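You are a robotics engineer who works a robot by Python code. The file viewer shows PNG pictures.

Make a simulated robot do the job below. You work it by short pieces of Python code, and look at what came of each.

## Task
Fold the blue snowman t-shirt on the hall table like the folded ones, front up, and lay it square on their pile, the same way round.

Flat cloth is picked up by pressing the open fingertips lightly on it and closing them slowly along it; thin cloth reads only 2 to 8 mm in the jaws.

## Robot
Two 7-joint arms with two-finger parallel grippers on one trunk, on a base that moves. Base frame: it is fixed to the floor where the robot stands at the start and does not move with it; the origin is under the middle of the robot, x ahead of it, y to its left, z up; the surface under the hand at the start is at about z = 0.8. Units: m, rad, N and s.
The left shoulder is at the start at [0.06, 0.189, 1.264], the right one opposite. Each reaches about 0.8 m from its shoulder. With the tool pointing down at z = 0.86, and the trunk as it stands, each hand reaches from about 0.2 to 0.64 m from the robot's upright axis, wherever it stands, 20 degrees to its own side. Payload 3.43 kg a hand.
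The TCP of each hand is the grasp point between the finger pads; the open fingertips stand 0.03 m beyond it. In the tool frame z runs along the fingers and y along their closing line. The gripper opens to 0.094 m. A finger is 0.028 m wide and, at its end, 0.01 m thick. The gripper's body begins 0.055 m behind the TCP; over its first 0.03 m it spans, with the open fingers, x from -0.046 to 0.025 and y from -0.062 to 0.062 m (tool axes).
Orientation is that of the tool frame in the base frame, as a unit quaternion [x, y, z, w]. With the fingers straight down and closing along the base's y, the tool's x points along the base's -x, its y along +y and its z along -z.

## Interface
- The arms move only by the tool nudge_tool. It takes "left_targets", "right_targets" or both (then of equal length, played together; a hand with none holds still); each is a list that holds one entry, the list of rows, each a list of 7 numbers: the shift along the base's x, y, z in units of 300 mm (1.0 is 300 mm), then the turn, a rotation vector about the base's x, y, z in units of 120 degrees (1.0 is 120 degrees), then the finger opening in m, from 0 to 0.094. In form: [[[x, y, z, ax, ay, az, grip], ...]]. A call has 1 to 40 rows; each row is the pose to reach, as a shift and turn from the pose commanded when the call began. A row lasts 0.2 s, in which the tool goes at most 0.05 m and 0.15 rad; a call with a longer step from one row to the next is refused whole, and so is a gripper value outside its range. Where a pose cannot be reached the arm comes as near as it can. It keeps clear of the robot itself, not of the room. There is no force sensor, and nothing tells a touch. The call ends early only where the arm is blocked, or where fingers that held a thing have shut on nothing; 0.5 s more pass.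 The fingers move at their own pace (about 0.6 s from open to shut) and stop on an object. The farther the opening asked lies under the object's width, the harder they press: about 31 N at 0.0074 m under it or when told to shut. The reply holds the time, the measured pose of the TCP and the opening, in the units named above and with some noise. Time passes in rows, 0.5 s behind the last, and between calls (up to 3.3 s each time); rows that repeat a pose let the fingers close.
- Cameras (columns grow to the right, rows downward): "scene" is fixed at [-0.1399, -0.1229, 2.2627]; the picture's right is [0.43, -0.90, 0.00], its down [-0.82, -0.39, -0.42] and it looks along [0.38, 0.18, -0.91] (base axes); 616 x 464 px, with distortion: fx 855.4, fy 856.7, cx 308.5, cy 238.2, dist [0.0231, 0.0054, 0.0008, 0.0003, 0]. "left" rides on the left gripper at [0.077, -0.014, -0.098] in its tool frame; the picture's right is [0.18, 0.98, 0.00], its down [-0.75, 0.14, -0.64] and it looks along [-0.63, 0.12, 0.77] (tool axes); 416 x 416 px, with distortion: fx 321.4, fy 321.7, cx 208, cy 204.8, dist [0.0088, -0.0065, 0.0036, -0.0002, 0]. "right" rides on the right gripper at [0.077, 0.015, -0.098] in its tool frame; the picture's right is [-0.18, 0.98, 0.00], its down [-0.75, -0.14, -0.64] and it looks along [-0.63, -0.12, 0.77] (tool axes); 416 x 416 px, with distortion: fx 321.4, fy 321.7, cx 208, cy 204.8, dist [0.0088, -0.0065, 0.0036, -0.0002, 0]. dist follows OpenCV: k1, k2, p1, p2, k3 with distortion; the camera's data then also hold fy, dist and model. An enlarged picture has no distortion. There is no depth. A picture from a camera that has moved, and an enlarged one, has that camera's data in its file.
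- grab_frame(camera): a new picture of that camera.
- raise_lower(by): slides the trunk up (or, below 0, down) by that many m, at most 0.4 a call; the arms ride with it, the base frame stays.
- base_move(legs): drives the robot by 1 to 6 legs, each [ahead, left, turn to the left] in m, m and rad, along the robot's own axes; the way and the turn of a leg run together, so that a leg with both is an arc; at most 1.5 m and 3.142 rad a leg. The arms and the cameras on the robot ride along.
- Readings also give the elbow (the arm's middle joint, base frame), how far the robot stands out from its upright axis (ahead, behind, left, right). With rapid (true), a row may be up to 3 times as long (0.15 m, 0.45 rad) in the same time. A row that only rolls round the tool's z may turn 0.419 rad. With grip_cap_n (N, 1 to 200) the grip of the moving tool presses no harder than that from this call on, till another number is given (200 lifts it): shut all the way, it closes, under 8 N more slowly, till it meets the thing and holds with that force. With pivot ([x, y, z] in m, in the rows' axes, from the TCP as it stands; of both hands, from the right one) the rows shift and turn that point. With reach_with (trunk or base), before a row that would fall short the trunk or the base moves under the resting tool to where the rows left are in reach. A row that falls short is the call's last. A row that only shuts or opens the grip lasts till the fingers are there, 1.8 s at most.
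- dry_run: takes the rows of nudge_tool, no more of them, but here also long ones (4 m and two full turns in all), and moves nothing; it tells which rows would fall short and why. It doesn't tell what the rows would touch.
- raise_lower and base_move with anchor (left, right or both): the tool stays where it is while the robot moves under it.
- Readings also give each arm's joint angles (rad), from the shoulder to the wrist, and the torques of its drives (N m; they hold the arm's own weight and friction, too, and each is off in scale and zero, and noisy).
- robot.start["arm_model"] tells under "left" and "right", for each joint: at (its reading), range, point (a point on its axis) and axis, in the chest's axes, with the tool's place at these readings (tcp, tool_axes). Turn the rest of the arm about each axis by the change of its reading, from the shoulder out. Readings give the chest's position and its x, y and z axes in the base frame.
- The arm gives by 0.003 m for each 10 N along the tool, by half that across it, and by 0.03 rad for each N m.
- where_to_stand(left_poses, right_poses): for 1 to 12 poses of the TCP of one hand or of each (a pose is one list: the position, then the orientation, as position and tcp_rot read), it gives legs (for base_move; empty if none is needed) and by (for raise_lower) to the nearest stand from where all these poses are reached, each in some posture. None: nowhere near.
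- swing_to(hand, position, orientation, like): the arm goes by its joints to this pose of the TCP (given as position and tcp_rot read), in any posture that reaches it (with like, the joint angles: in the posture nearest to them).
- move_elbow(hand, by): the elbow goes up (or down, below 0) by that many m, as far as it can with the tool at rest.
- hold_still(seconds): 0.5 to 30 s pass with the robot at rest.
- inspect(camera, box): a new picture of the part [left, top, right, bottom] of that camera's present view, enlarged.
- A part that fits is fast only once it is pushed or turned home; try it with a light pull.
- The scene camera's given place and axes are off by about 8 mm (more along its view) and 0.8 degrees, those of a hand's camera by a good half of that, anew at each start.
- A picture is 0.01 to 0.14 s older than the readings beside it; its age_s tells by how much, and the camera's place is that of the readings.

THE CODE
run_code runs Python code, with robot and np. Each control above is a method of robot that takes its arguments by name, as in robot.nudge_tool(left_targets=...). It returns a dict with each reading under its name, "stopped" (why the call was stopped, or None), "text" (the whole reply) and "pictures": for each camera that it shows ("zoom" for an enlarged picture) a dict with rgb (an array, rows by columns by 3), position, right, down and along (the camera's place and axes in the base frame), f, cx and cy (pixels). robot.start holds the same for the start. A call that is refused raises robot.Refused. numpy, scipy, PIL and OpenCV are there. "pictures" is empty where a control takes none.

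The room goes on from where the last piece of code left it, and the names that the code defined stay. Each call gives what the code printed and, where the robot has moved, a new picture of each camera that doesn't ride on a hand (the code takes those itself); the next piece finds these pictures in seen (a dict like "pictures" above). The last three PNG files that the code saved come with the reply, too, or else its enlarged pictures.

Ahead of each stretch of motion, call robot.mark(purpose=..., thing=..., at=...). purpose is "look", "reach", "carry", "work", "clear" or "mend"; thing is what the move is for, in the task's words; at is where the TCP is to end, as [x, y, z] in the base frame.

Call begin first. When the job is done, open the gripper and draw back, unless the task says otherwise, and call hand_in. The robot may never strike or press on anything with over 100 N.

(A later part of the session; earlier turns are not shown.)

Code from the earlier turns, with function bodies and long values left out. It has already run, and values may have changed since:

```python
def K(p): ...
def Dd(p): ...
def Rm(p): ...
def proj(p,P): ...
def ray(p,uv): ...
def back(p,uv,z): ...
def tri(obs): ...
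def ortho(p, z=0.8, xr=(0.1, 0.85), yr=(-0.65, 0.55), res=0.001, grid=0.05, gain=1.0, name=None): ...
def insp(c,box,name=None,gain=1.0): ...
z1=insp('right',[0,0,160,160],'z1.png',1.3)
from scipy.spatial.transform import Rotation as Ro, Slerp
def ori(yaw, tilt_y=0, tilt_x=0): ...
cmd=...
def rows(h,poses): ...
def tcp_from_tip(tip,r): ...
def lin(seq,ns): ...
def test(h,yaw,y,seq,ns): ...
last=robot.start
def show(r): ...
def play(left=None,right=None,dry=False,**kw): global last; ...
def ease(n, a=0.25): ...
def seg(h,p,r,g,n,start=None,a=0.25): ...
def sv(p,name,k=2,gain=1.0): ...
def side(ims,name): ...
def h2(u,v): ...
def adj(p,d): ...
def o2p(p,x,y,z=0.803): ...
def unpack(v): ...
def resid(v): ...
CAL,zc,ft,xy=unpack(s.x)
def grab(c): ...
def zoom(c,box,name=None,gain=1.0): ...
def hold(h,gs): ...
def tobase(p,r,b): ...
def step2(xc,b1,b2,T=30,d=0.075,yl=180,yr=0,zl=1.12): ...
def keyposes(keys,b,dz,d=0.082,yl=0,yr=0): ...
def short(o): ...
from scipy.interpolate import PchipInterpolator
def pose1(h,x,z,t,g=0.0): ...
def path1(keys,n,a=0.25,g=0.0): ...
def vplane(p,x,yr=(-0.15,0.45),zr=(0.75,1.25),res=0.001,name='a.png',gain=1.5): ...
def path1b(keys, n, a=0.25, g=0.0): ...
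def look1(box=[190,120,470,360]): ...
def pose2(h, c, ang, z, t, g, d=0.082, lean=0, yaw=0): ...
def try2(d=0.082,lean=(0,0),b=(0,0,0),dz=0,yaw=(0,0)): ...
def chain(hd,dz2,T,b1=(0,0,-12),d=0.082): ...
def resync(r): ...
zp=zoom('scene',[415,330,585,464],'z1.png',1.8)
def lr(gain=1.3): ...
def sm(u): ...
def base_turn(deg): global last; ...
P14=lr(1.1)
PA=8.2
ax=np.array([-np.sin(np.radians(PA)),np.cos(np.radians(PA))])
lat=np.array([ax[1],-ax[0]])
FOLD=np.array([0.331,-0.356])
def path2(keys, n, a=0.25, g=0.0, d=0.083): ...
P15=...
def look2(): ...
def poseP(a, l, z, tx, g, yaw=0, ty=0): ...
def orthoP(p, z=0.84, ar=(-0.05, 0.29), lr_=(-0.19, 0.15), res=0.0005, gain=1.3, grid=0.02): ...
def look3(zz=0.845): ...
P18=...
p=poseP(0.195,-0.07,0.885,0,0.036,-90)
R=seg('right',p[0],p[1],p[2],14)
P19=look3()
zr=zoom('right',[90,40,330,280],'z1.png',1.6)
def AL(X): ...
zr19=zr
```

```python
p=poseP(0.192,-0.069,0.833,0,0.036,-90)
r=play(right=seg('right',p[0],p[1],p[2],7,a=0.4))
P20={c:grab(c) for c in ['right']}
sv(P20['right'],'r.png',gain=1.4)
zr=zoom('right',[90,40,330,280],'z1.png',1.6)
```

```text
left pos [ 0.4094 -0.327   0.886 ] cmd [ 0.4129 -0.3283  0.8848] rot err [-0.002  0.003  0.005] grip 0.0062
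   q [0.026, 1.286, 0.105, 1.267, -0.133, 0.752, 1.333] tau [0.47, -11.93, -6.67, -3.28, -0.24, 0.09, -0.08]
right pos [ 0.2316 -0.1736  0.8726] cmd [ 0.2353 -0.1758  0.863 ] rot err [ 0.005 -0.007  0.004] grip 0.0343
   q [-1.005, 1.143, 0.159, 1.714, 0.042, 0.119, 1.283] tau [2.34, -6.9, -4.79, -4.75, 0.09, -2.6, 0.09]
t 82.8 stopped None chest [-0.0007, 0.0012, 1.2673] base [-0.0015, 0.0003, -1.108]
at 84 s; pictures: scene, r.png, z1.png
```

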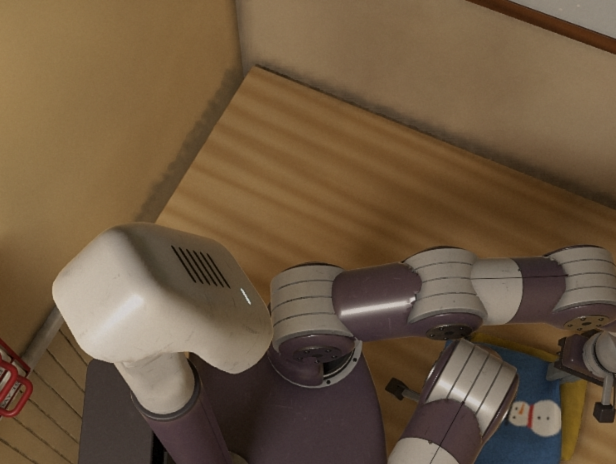

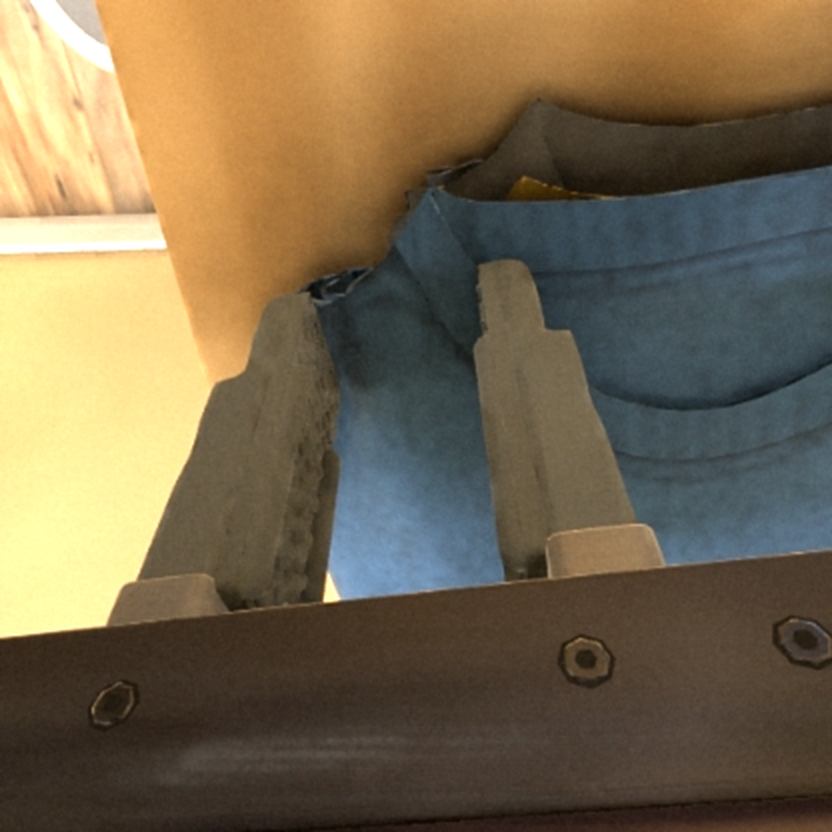

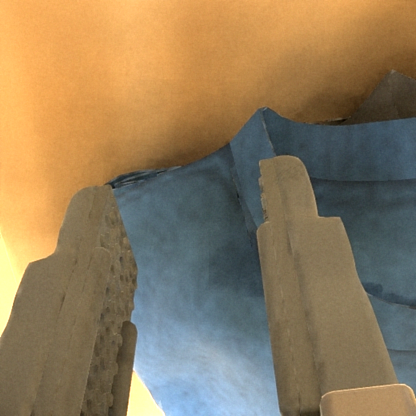

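```python
p=poseP(0.20,-0.075,0.905,0,0.036,-90)
robot.mark(purpose='mend',thing='lift off the pile of folded shirts, which slid under the press',at=p[0].tolist())
r=play(right=seg('right',p[0],p[1],p[2],5,a=0.3))
P21=look3(0.84)
```

```text
left pos [ 0.4117 -0.3286  0.8852] cmd [ 0.4129 -0.3283  0.8848] rot err [-0.002  0.003  0.005] grip 0.0062
   q [0.026, 1.281, 0.106, 1.274, -0.134, 0.747, 1.335] tau [-0.58, -11.56, -5.78, -2.38, -0.08, 0.25, -0.02]
right pos [ 0.2284 -0.1686  0.94  ] cmd [ 0.2282 -0.1687  0.935 ] rot err [ 0.001 -0.011  0.001] grip 0.0358
   q [-1.025, 0.929, 0.159, 1.874, 0.009, 0.168, 1.339] tau [-0.04, -13.71, -7.17, -1.94, 0.06, -0.03, 0.03]
t 85.5 stopped None chest [0.0025, -0.0014, 1.267] base [-0.0013, 0.0002, -1.108]
at 85 s; pictures: scene, lr.png, z2.png, a.png
```

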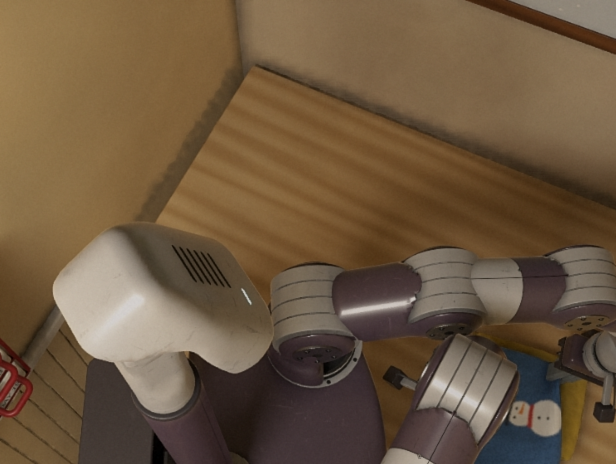

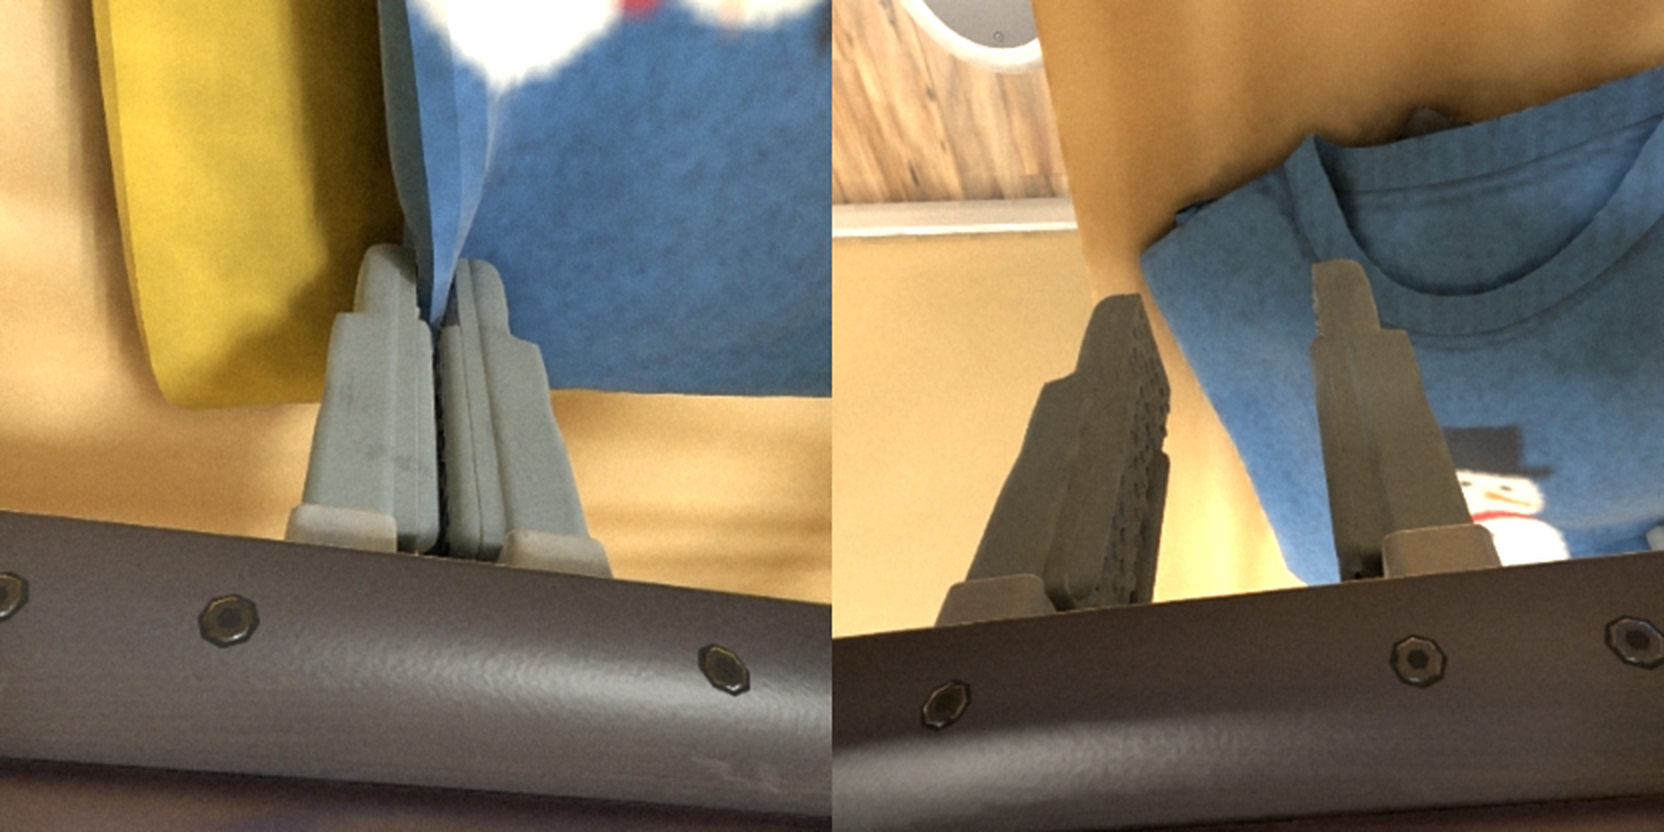

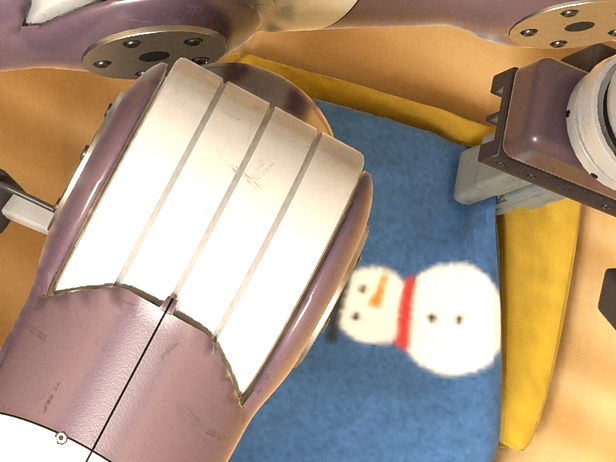

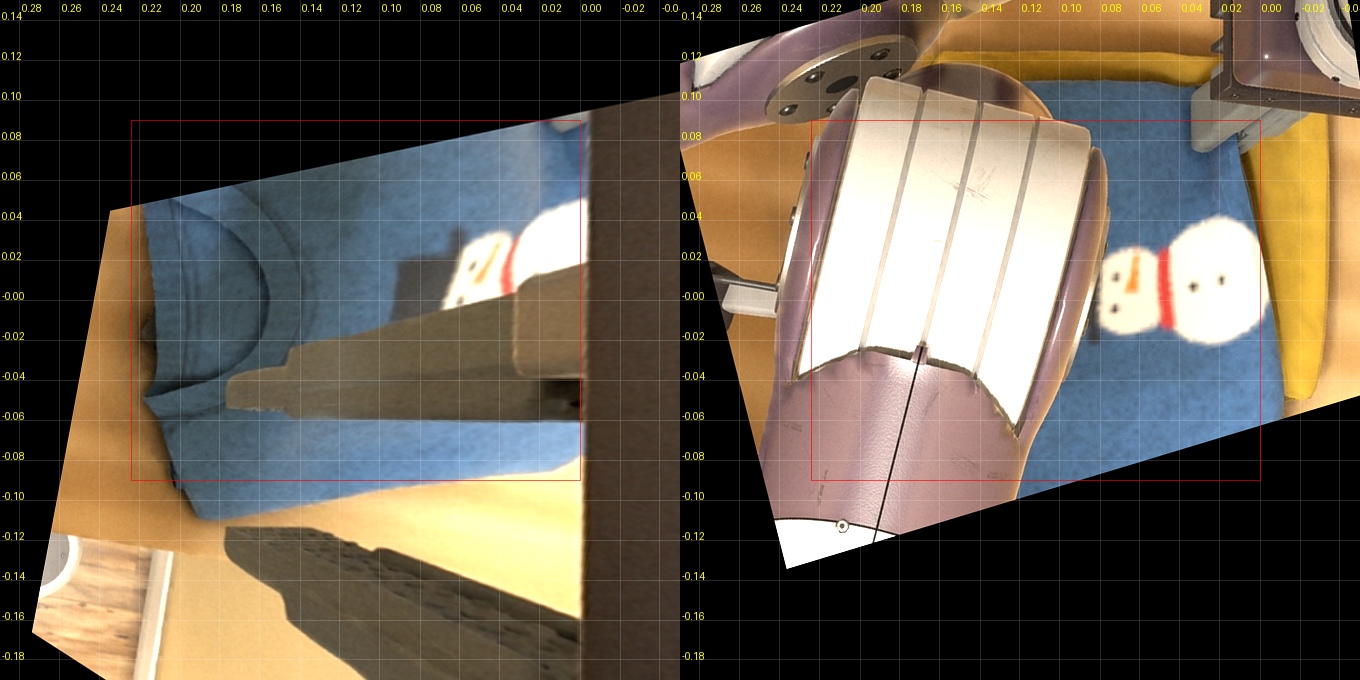

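```python
cmd['right'][0]=np.array(last['right_position'])+[0,0,-0.0005]; cmd['right'][1]=Ro.from_quat(last['right_tcp_rot'])
zq=zoom('scene',[470,330,616,464],'z1.png',1.7)
kw=dict(z=0.828,ar=(-0.07,0.26),lr_=(-0.12,0.16))
side([orthoP(zp,gain=1.7,**kw),orthoP(zq,gain=1.7,**kw)],'a.png')
side([orthoP(P14['right'],gain=1.1,**kw),orthoP(P21['left'],gain=1.1,**kw)],'b.png')
print('grey tip before',AL(back(P19['right'],[h2(494,48)],0.805)[0]),'now',AL(back(P21['right'],[h2(1423-832,108)],0.805)[0]))
```

```text
grey tip before [ 0.2338 -0.0391  0.805 ] now [ 0.209  -0.0094  0.805 ]
at 85 s; pictures: z1.png, a.png, b.png
```

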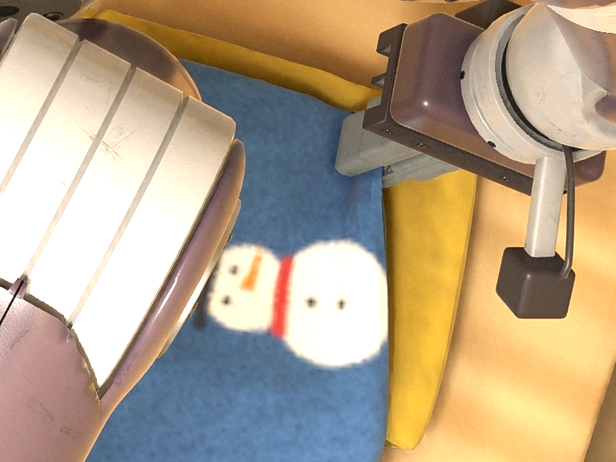

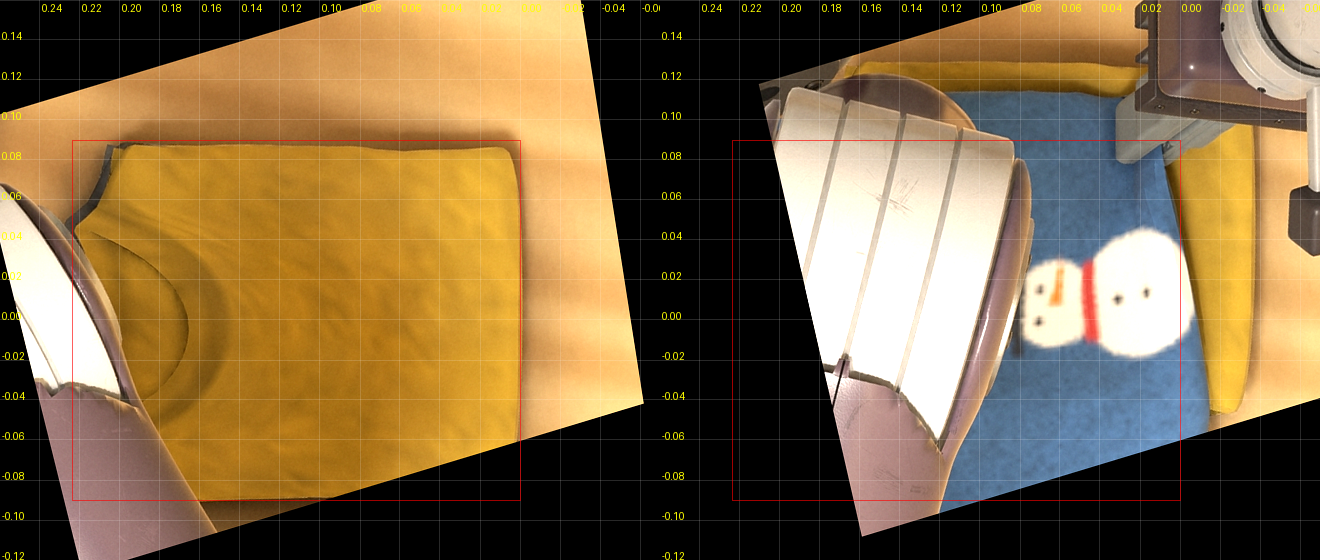

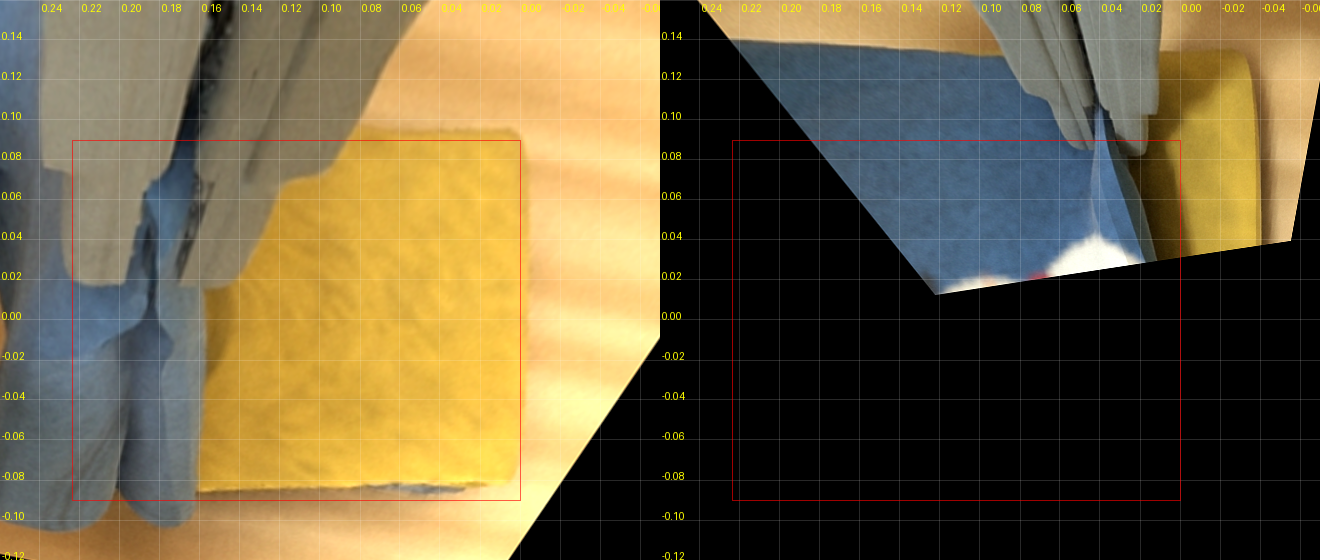

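```python
lL=0.002+0.083
keys=np.array([(0.024,lL,0.856,16),(0.007,lL+0.019,0.862,14),(-0.012,lL+0.040,0.857,13)])
v=PchipInterpolator([0,0.5,1],keys)(ease(10,0.3))
L=[poseP(a,l,z,t,0.0) for a,l,z,t in v]
Lrel=[poseP(-0.012+da,lL+0.040,z,t,g) for da,z,t,g in [(0,0.855,13,0.014),(0,0.855,13,0.02),(-0.006,0.856,13,0.02),(-0.014,0.858,12,0.02),(-0.023,0.862,11,0.021),(-0.031,0.87,9,0.023),(-0.036,0.883,7,0.03)]]
t=play(left=L+Lrel,dry=True)
if 'every row' in t:
    robot.mark(purpose='mend',thing='blue snowman t-shirt: draw it square onto the shifted pile',at=L[-1][0].tolist())
    r=play(left=L)
    P22=lr(1.25)
    P22['zs']=zoom('scene',[418,315,616,464],'z2.png',1.7)
    kw=dict(z=0.84,ar=(-0.08,0.26),lr_=(-0.14,0.19))
    side([orthoP(P22['right'],**kw),orthoP(P22['zs'],gain=1.7,**kw)],'a.png')
```

```text
every row is in reach
left pos [ 0.456  -0.3573  0.8871] cmd [ 0.4574 -0.3567  0.8862] rot err [-0.002  0.003  0.004] grip 0.0062
   q [0.084, 1.393, 0.031, 1.077, -0.113, 0.852, 1.253] tau [0.08, -12.12, -6.84, -3.58, -0.23, 0.04, -0.04]
right pos [ 0.2282 -0.1685  0.9397] cmd [ 0.2284 -0.1686  0.9395] rot err [0. 0. 0.] grip 0.0358
   q [-1.025, 0.929, 0.159, 1.874, 0.009, 0.168, 1.339] tau [-0.1, -13.47, -7.57, -2.29, 0.05, 0.03, -0.01]
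t 87.7 stopped None chest [0.0024, -0.0013, 1.267] base [-0.0013, 0.0002, -1.108]
at 88 s; pictures: scene, lr.png, z2.png, a.png
```

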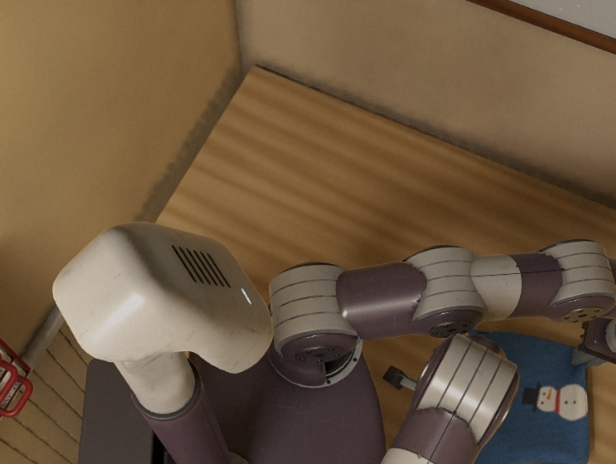

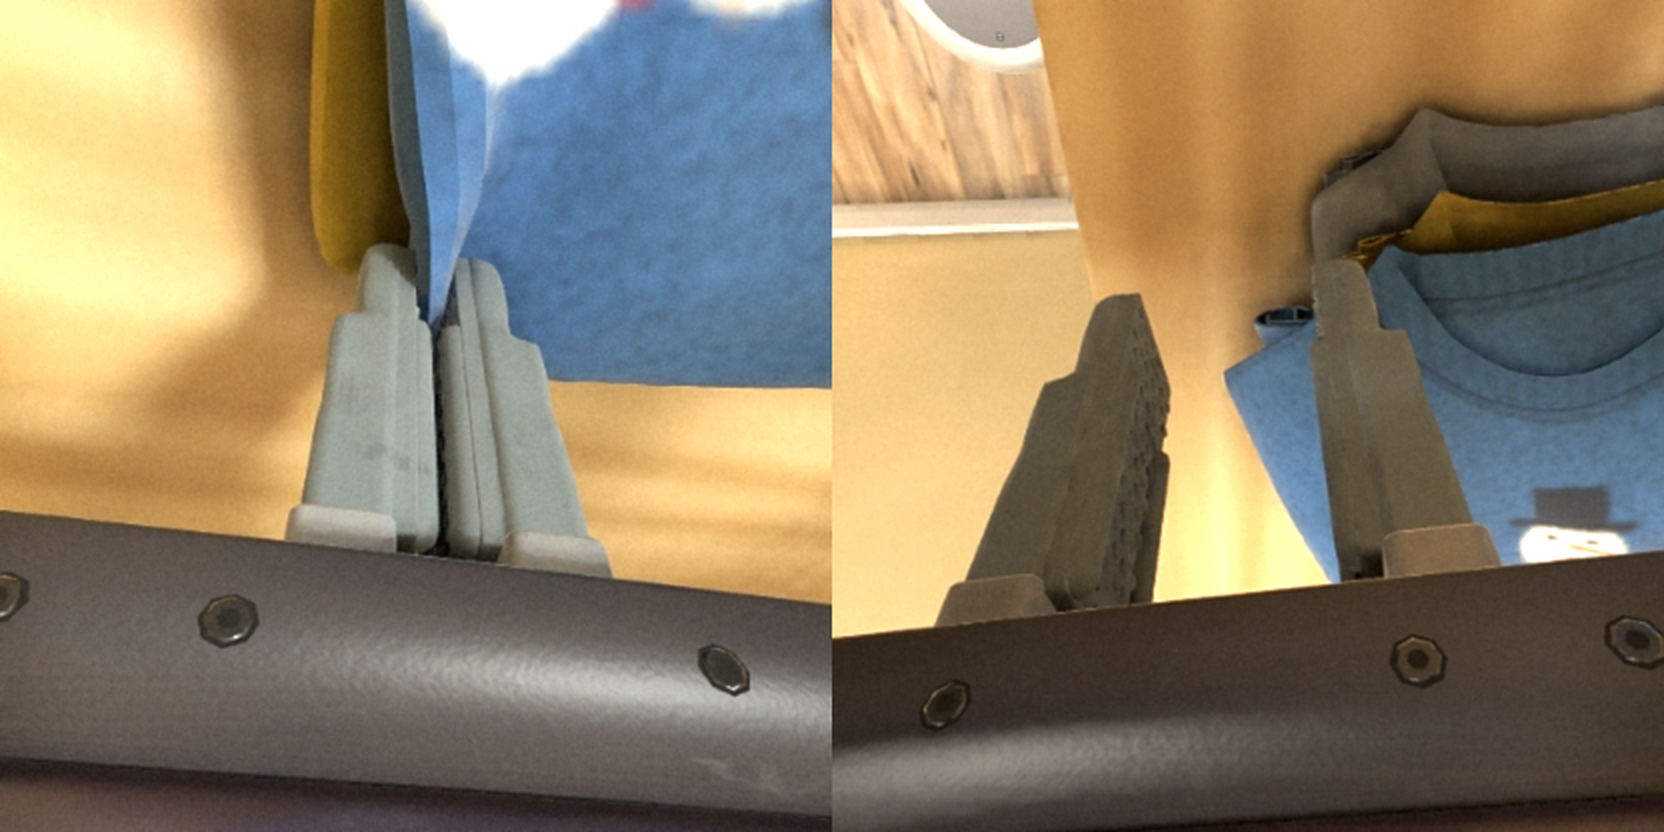

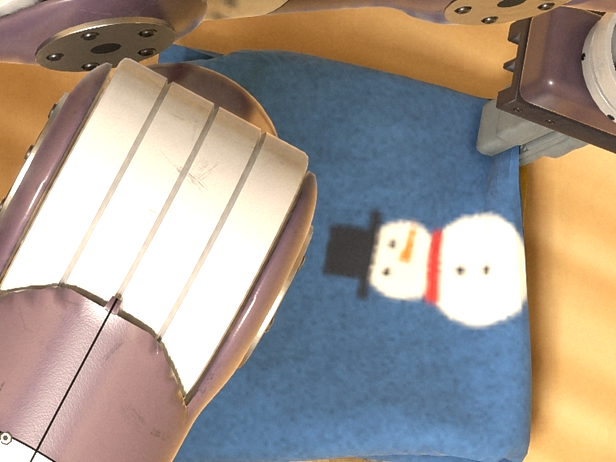

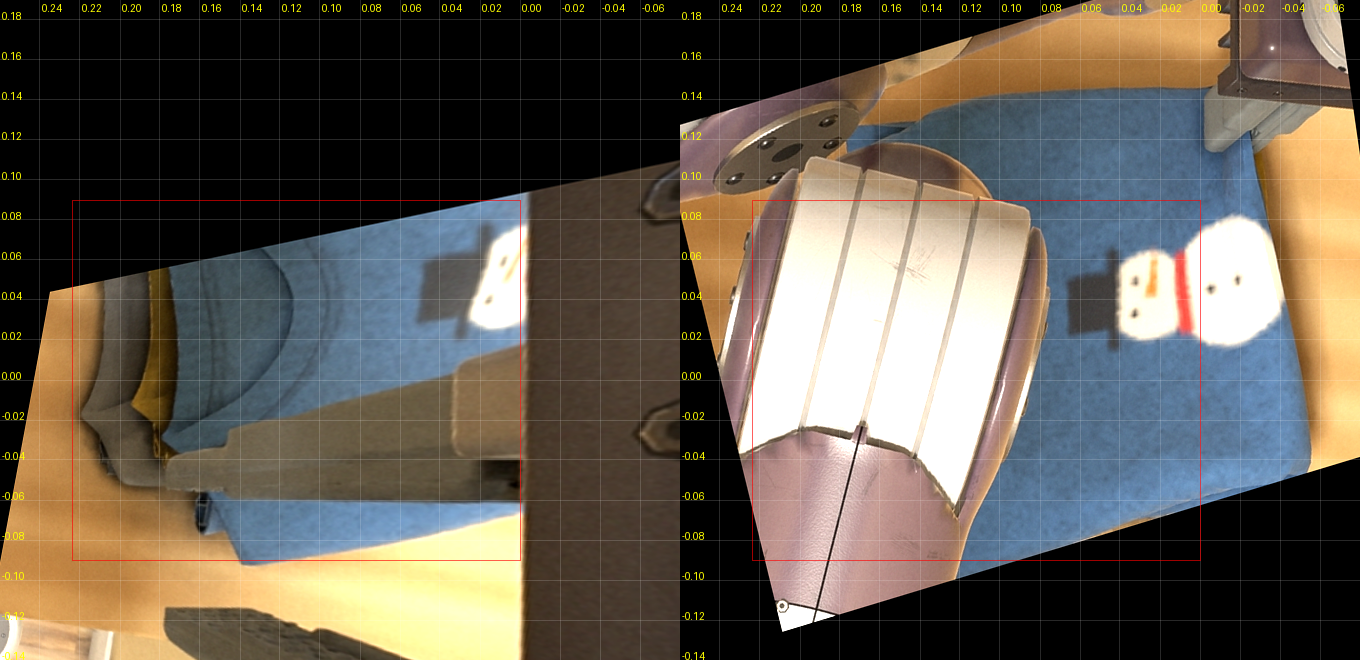

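```python
def poseC(a,l,z,tp,g,yaw=-45):
    # lean tp: fingers point along the push direction (+a,-l)
    Rz=Ro.from_euler('z',PA+yaw,degrees=True)
    r=Rz*ori(0,-tp,0); c=FOLD+a*ax+l*lat
    return (tcp_from_tip([c[0],c[1],z],r),r,g)
s0=Lrel[-1]
for tp in [12,8,4,0]:
    up=poseC(-0.046,0.135,0.893,tp,0.094); dn=poseC(-0.042,0.134,0.808,tp,0.094)
    La=seg('left',up[0],up[1],0.094,8,start=s0,a=0.15); Lb=seg('left',dn[0],dn[1],0.094,7,start=up,a=0.35)
    en=poseC(0.0233,0.0637,0.808,tp,0.094); Lc=seg('left',en[0],en[1],0.094,12,start=dn)
    print(tp,np.round(dn[1].apply([0,0,1]),2),end=' ');t=play(left=Lrel+La+Lb+Lc,dry=True)
    if 'every row' in t: break
```

```text
12 [-0.17  0.12 -0.98] left hand would fall short: row 14, 15, 16, 17, 18, 19, 20, 21, 22, 23, 24 (row 14: joint 6 at its end (1 is at the shoulder); short by 0.003 m and 0.087 rad; another posture of the arm reaches the last pose; with reach_with the robot looks for a place from which the rows are in reach)
8 [-0.11  0.08 -0.99] every row is in reach
at 88 s; pictures: scene
```

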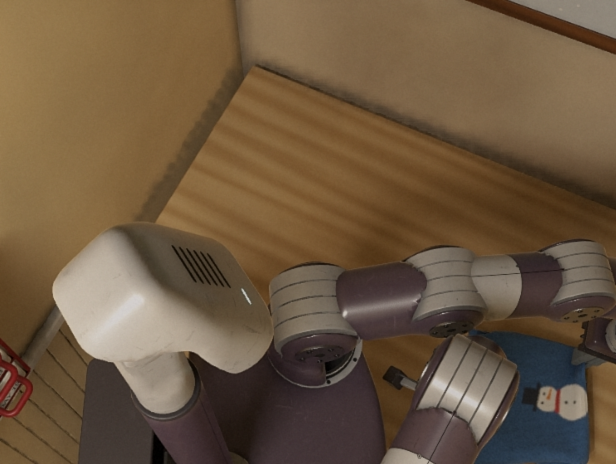

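```python
robot.mark(purpose='mend',thing='the pile of folded shirts: reach its far corner to slide it back',at=dn[0].tolist())
r=play(left=Lrel+La)
def look4(z=0.84,cams=('left','right','zs')):
    P=lr(1.25)
    P['zs']=zoom('scene',[418,315,616,464],'z2.png',1.7)
    kw=dict(z=z,ar=(-0.10,0.26),lr_=(-0.14,0.19),res=0.0006)
    side([orthoP(P[c],gain=1.7 if c=='zs' else 1.25,**kw) for c in cams],'a.png')
    return P
P23=look4()
```

```text
left pos [ 0.4737 -0.3847  0.9228] cmd [ 0.4745 -0.3848  0.9227] rot err [ 0.002  0.005 -0.   ] grip 0.094
   q [0.14, 1.344, 0.014, 1.04, 0.061, 0.88, 0.281] tau [-0.32, -12.09, -7.06, -4.53, -0.15, 0.22, 0.05]
right pos [ 0.2283 -0.1686  0.9397] cmd [ 0.2284 -0.1686  0.9395] rot err [0. 0. 0.] grip 0.0358
   q [-1.025, 0.929, 0.159, 1.874, 0.009, 0.166, 1.339] tau [-0.05, -13.64, -7.56, -1.98, -0.04, 0.01, 0.05]
t 91.2 stopped None chest [0.0027, -0.0014, 1.267] base [-0.0013, 0.0002, -1.108]
at 91 s; pictures: scene, lr.png, z2.png, a.png
```

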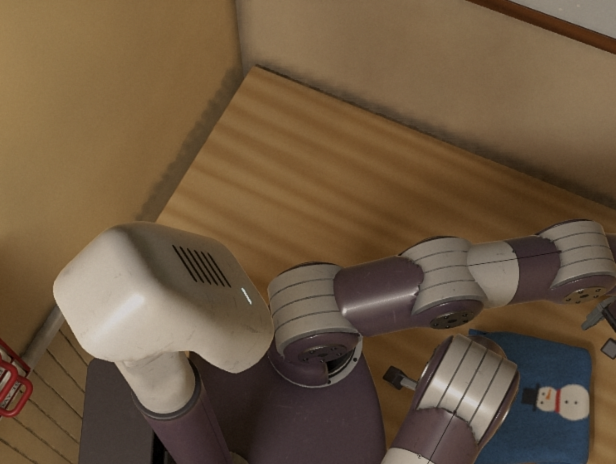

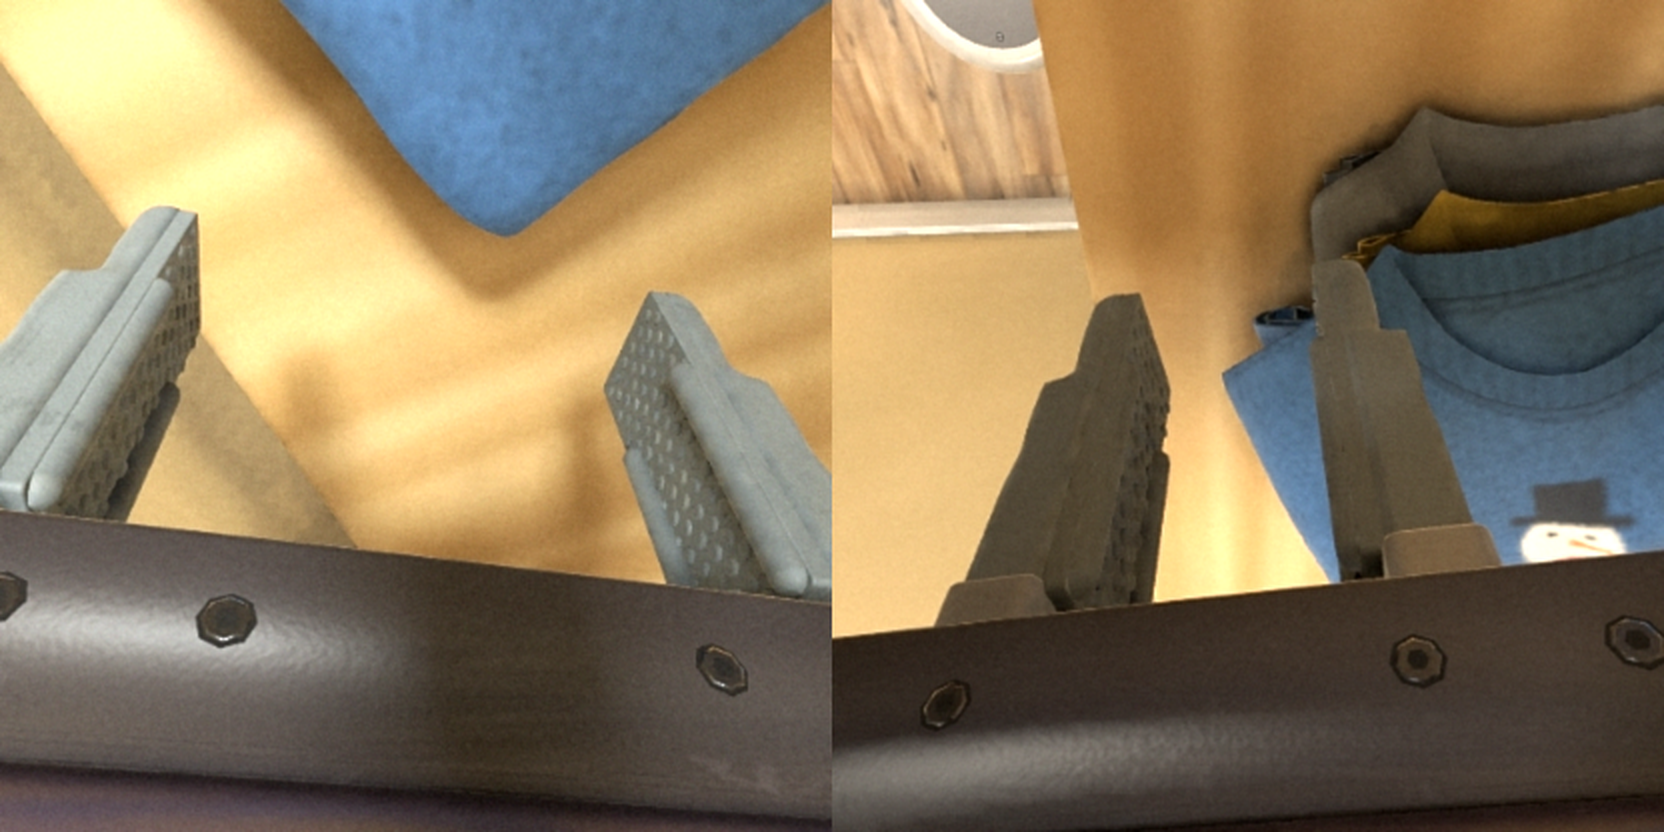

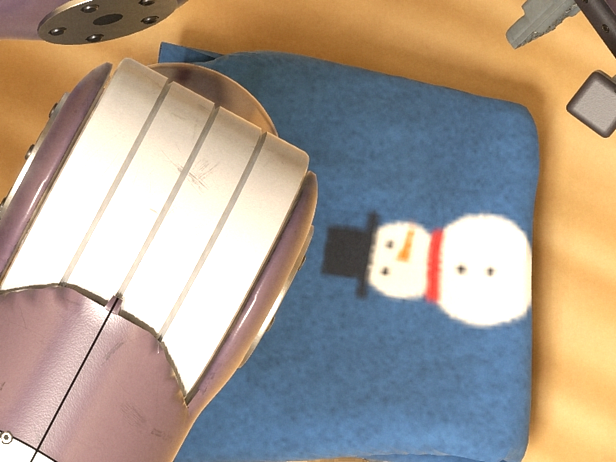

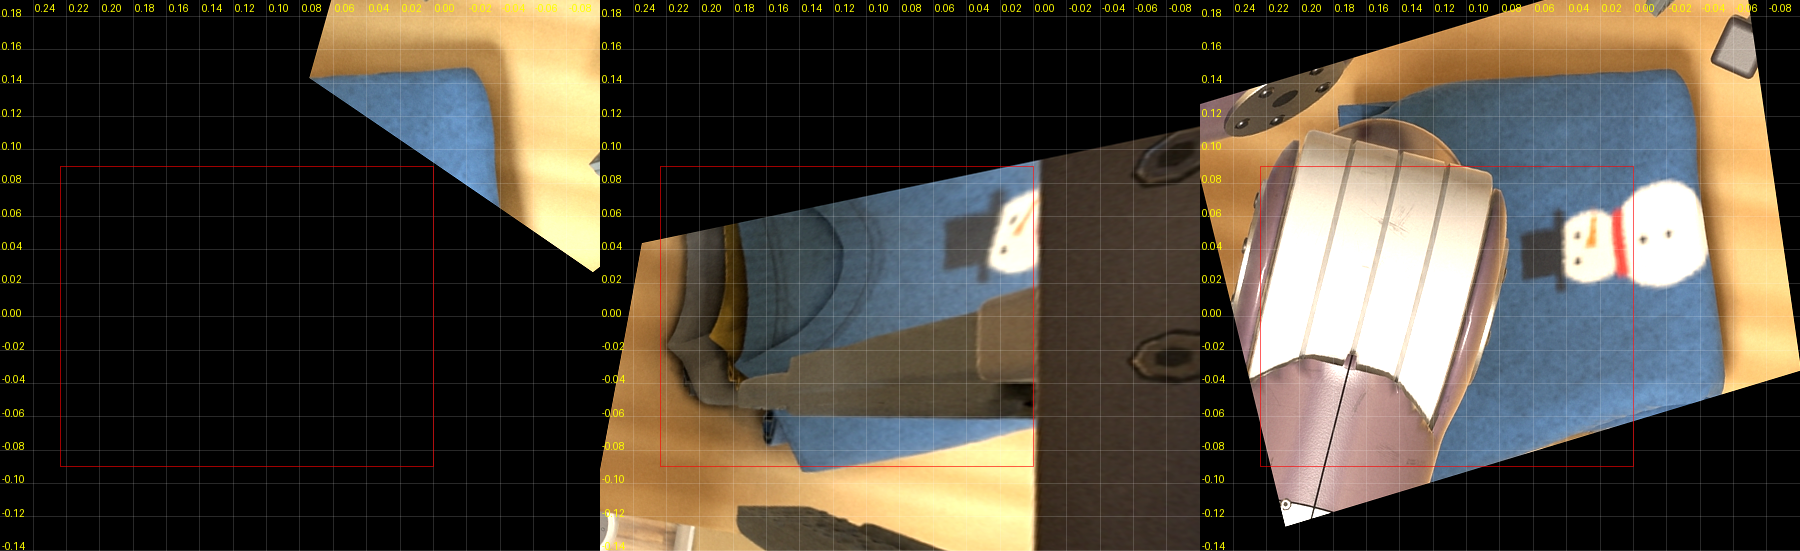

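```python
Lb=seg('left',dn[0],dn[1],0.094,7,a=0.35)
en=poseC(0.021,0.066,0.808,tp,0.094); Lc=seg('left',en[0],en[1],0.094,14,start=dn)
robot.mark(purpose='mend',thing='the pile of folded shirts: slide it back to its place',at=en[0].tolist())
r=play(left=Lb+Lc)
P24=look4()
```

```text
left pos [ 0.3953 -0.3286  0.8379] cmd [ 0.3967 -0.3283  0.8377] rot err [0.003 0.003 0.004] grip 0.094
   q [0.065, 1.285, 0.236, 1.276, 0.117, 0.476, 0.295] tau [0.08, -10.67, -4.97, -1.48, -0.01, 0.3, -0.07]
right pos [ 0.2283 -0.1686  0.9397] cmd [ 0.2284 -0.1686  0.9395] rot err [0. 0. 0.] grip 0.0358
   q [-1.025, 0.929, 0.159, 1.873, 0.009, 0.168, 1.337] tau [-0.03, -13.28, -7.7, -2.1, -0.02, 0.01, 0.03]
t 95.5 stopped None chest [0.0025, -0.0013, 1.267] base [-0.0013, 0.0002, -1.108]
at 96 s; pictures: scene, lr.png, z2.png, a.png
```

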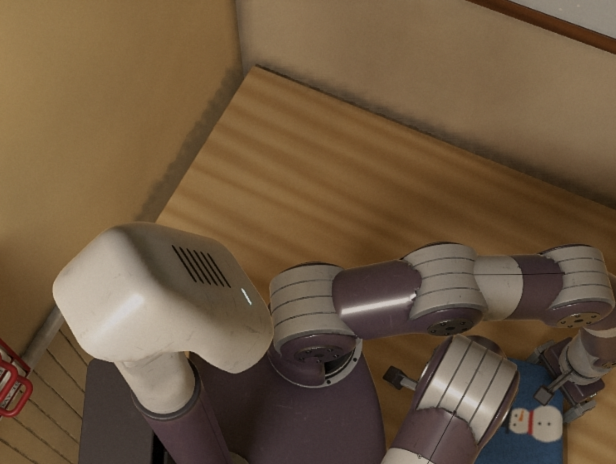

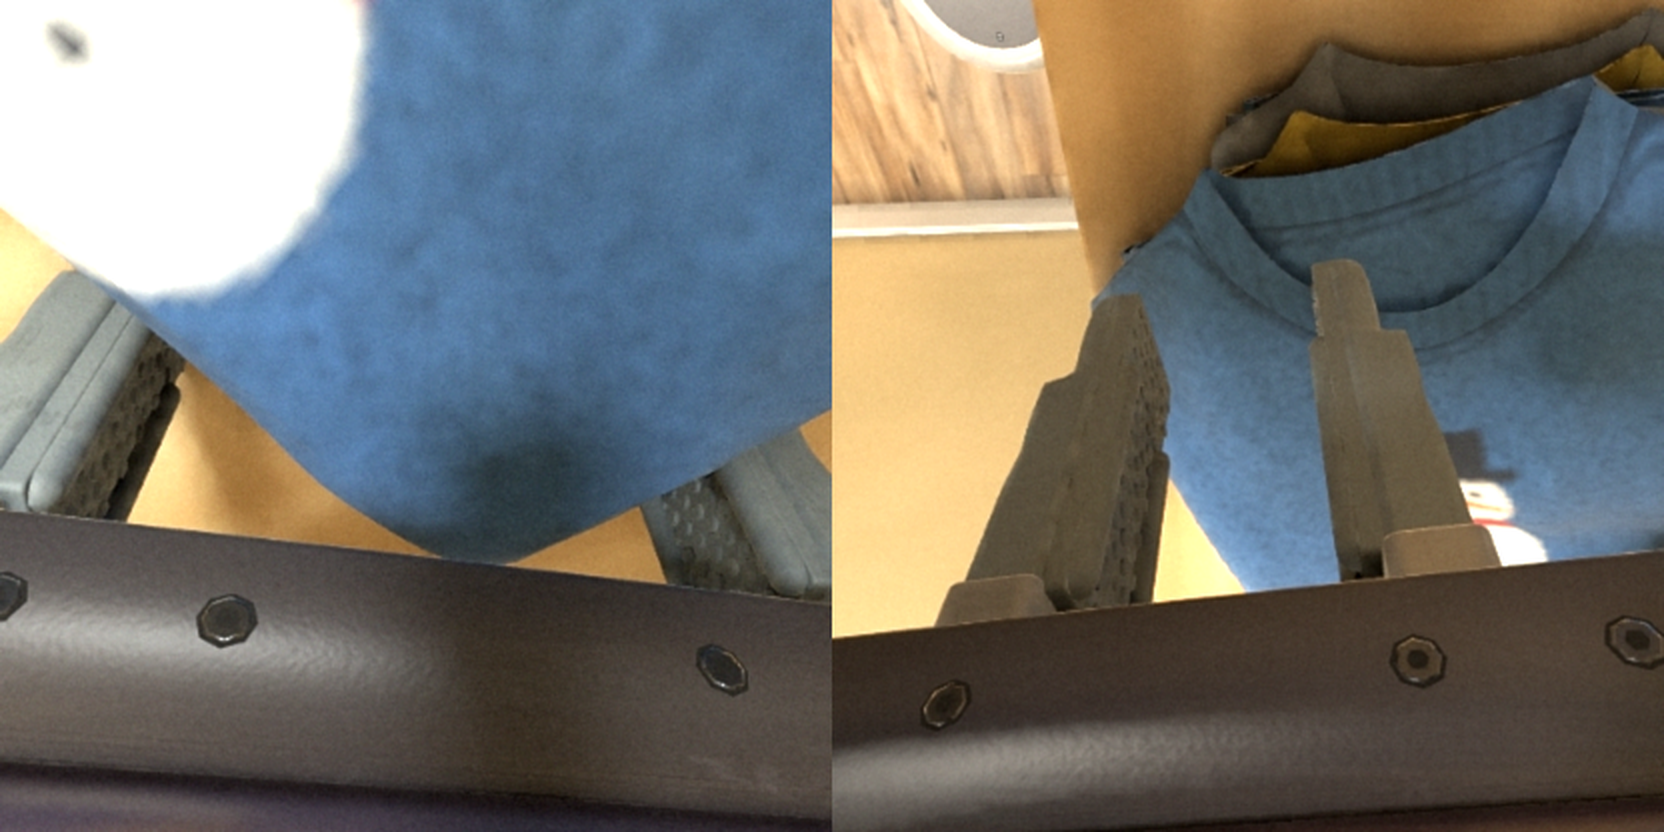

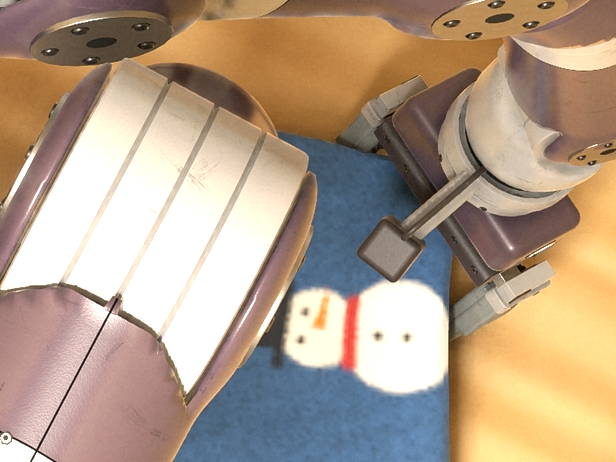

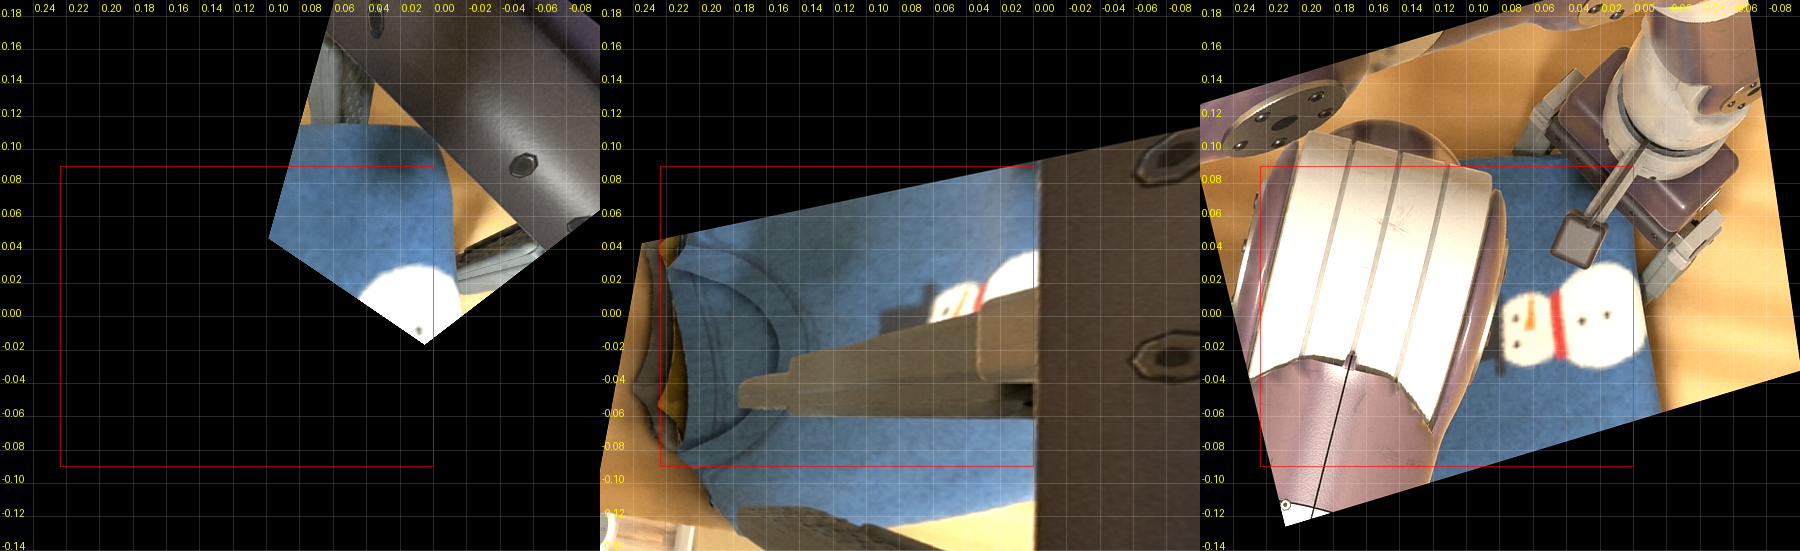

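```python
for nm,ob in {'grey near tip':(h2(1326-832,42),0.805),'yellow near tip':(h2(1296-832,111),0.815),'yellow far tip':(h2(1648-832,45),0.818),'blue near tip':(h2(1204-832,169),0.853),'blue far tip':(h2(1592-832,76),0.853)}.items():
    print(nm,AL(back(P24['right'],[ob[0]],ob[1])[0]))
print('yellow near tip before',AL(back(P19['right'],[h2(462,108)],0.815)[0]))
def spl(keys,n,a=0.25):
    keys=np.array(keys,float)
    s=np.r_[0,np.cumsum(np.linalg.norm(np.diff(keys[:,:3],axis=0),axis=1))];s/=s[-1]
    return PchipInterpolator(s,keys)(ease(n,a))
n=18
# left: a,l,z,lean,grip,yaw
Lk=[(0.021,0.066,0.808,8,0.094,-45),(0.006,0.085,0.818,7,0.094,-45),(-0.002,0.108,0.86,5,0.094,-41),(0.02,0.135,0.885,3,0.09,-30),(0.08,0.142,0.865,1,0.07,-12),(0.135,0.138,0.832,0,0.055,0)]
L=[poseC(*q) for q in spl(Lk,n)]
Rk=[(0.20,-0.075,0.9095,0,0.036,-90),(0.18,-0.15,0.90,0,0.036,-90),(0.165,-0.188,0.875,0,0.036,-90),(0.162,-0.195,0.83,0,0.036,-90)]
R=[poseP(*q) for q in spl(Rk,n)]
L2=[poseC(0.135,0.112,0.81,0,0.055,0)];R2=[poseP(0.162,-0.127,0.808,0,0.036,-90)]
t=short({'left':L+L2,'right':R+R2});print(t)
```

```text
grey near tip [ 0.2345 -0.0396  0.805 ]
yellow near tip [ 0.2187 -0.052   0.815 ]
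yellow far tip [0.2188 0.0539 0.818 ]
blue near tip [ 0.2187 -0.0805  0.853 ]
blue far tip [0.2236 0.0231 0.853 ]
yellow near tip before [ 0.2224 -0.0503  0.815 ]
every row is in reach
at 96 s; pictures: scene
```

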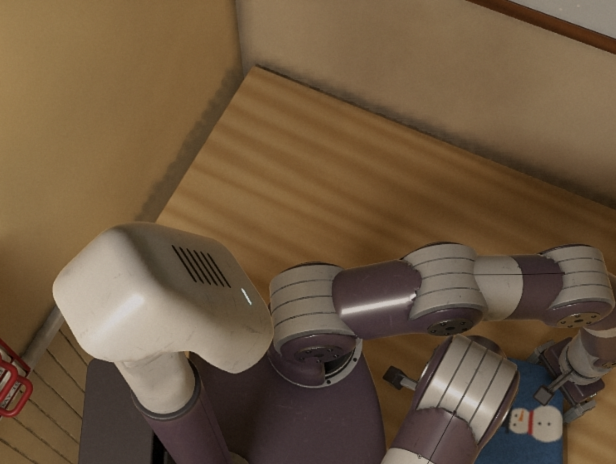

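```python
robot.mark(purpose='mend',thing='blue snowman t-shirt: square it on the pile from both sides',at=R2[0][0].tolist())
r=play(left=L,right=R)
P25=look4(z=0.845)
zr=zoom('right',[170,30,416,276],'z2.png',1.5)
```

```text
left pos [ 0.4468 -0.2029  0.8623] cmd [ 0.4483 -0.2027  0.862 ] rot err [0.002 0.006 0.007] grip 0.0552
   q [0.353, 1.012, 0.429, 1.656, 0.035, 0.047, 0.866] tau [0.03, -9.82, -5.11, -1.0, -0.15, 0.07, 0.01]
right pos [ 0.1147 -0.2231  0.86  ] cmd [ 0.1149 -0.2235  0.86  ] rot err [-0.003 -0.003  0.001] grip 0.0358
   q [-0.789, 0.993, 0.468, 1.909, 0.014, -0.232, 1.098] tau [-0.02, -12.43, -5.69, 0.3, -0.02, 0.07, 0.01]
t 99.7 stopped None chest [0.0023, -0.001, 1.267] base [-0.0013, 0.0002, -1.108]
at 100 s; pictures: scene, lr.png, a.png, z2.png
```

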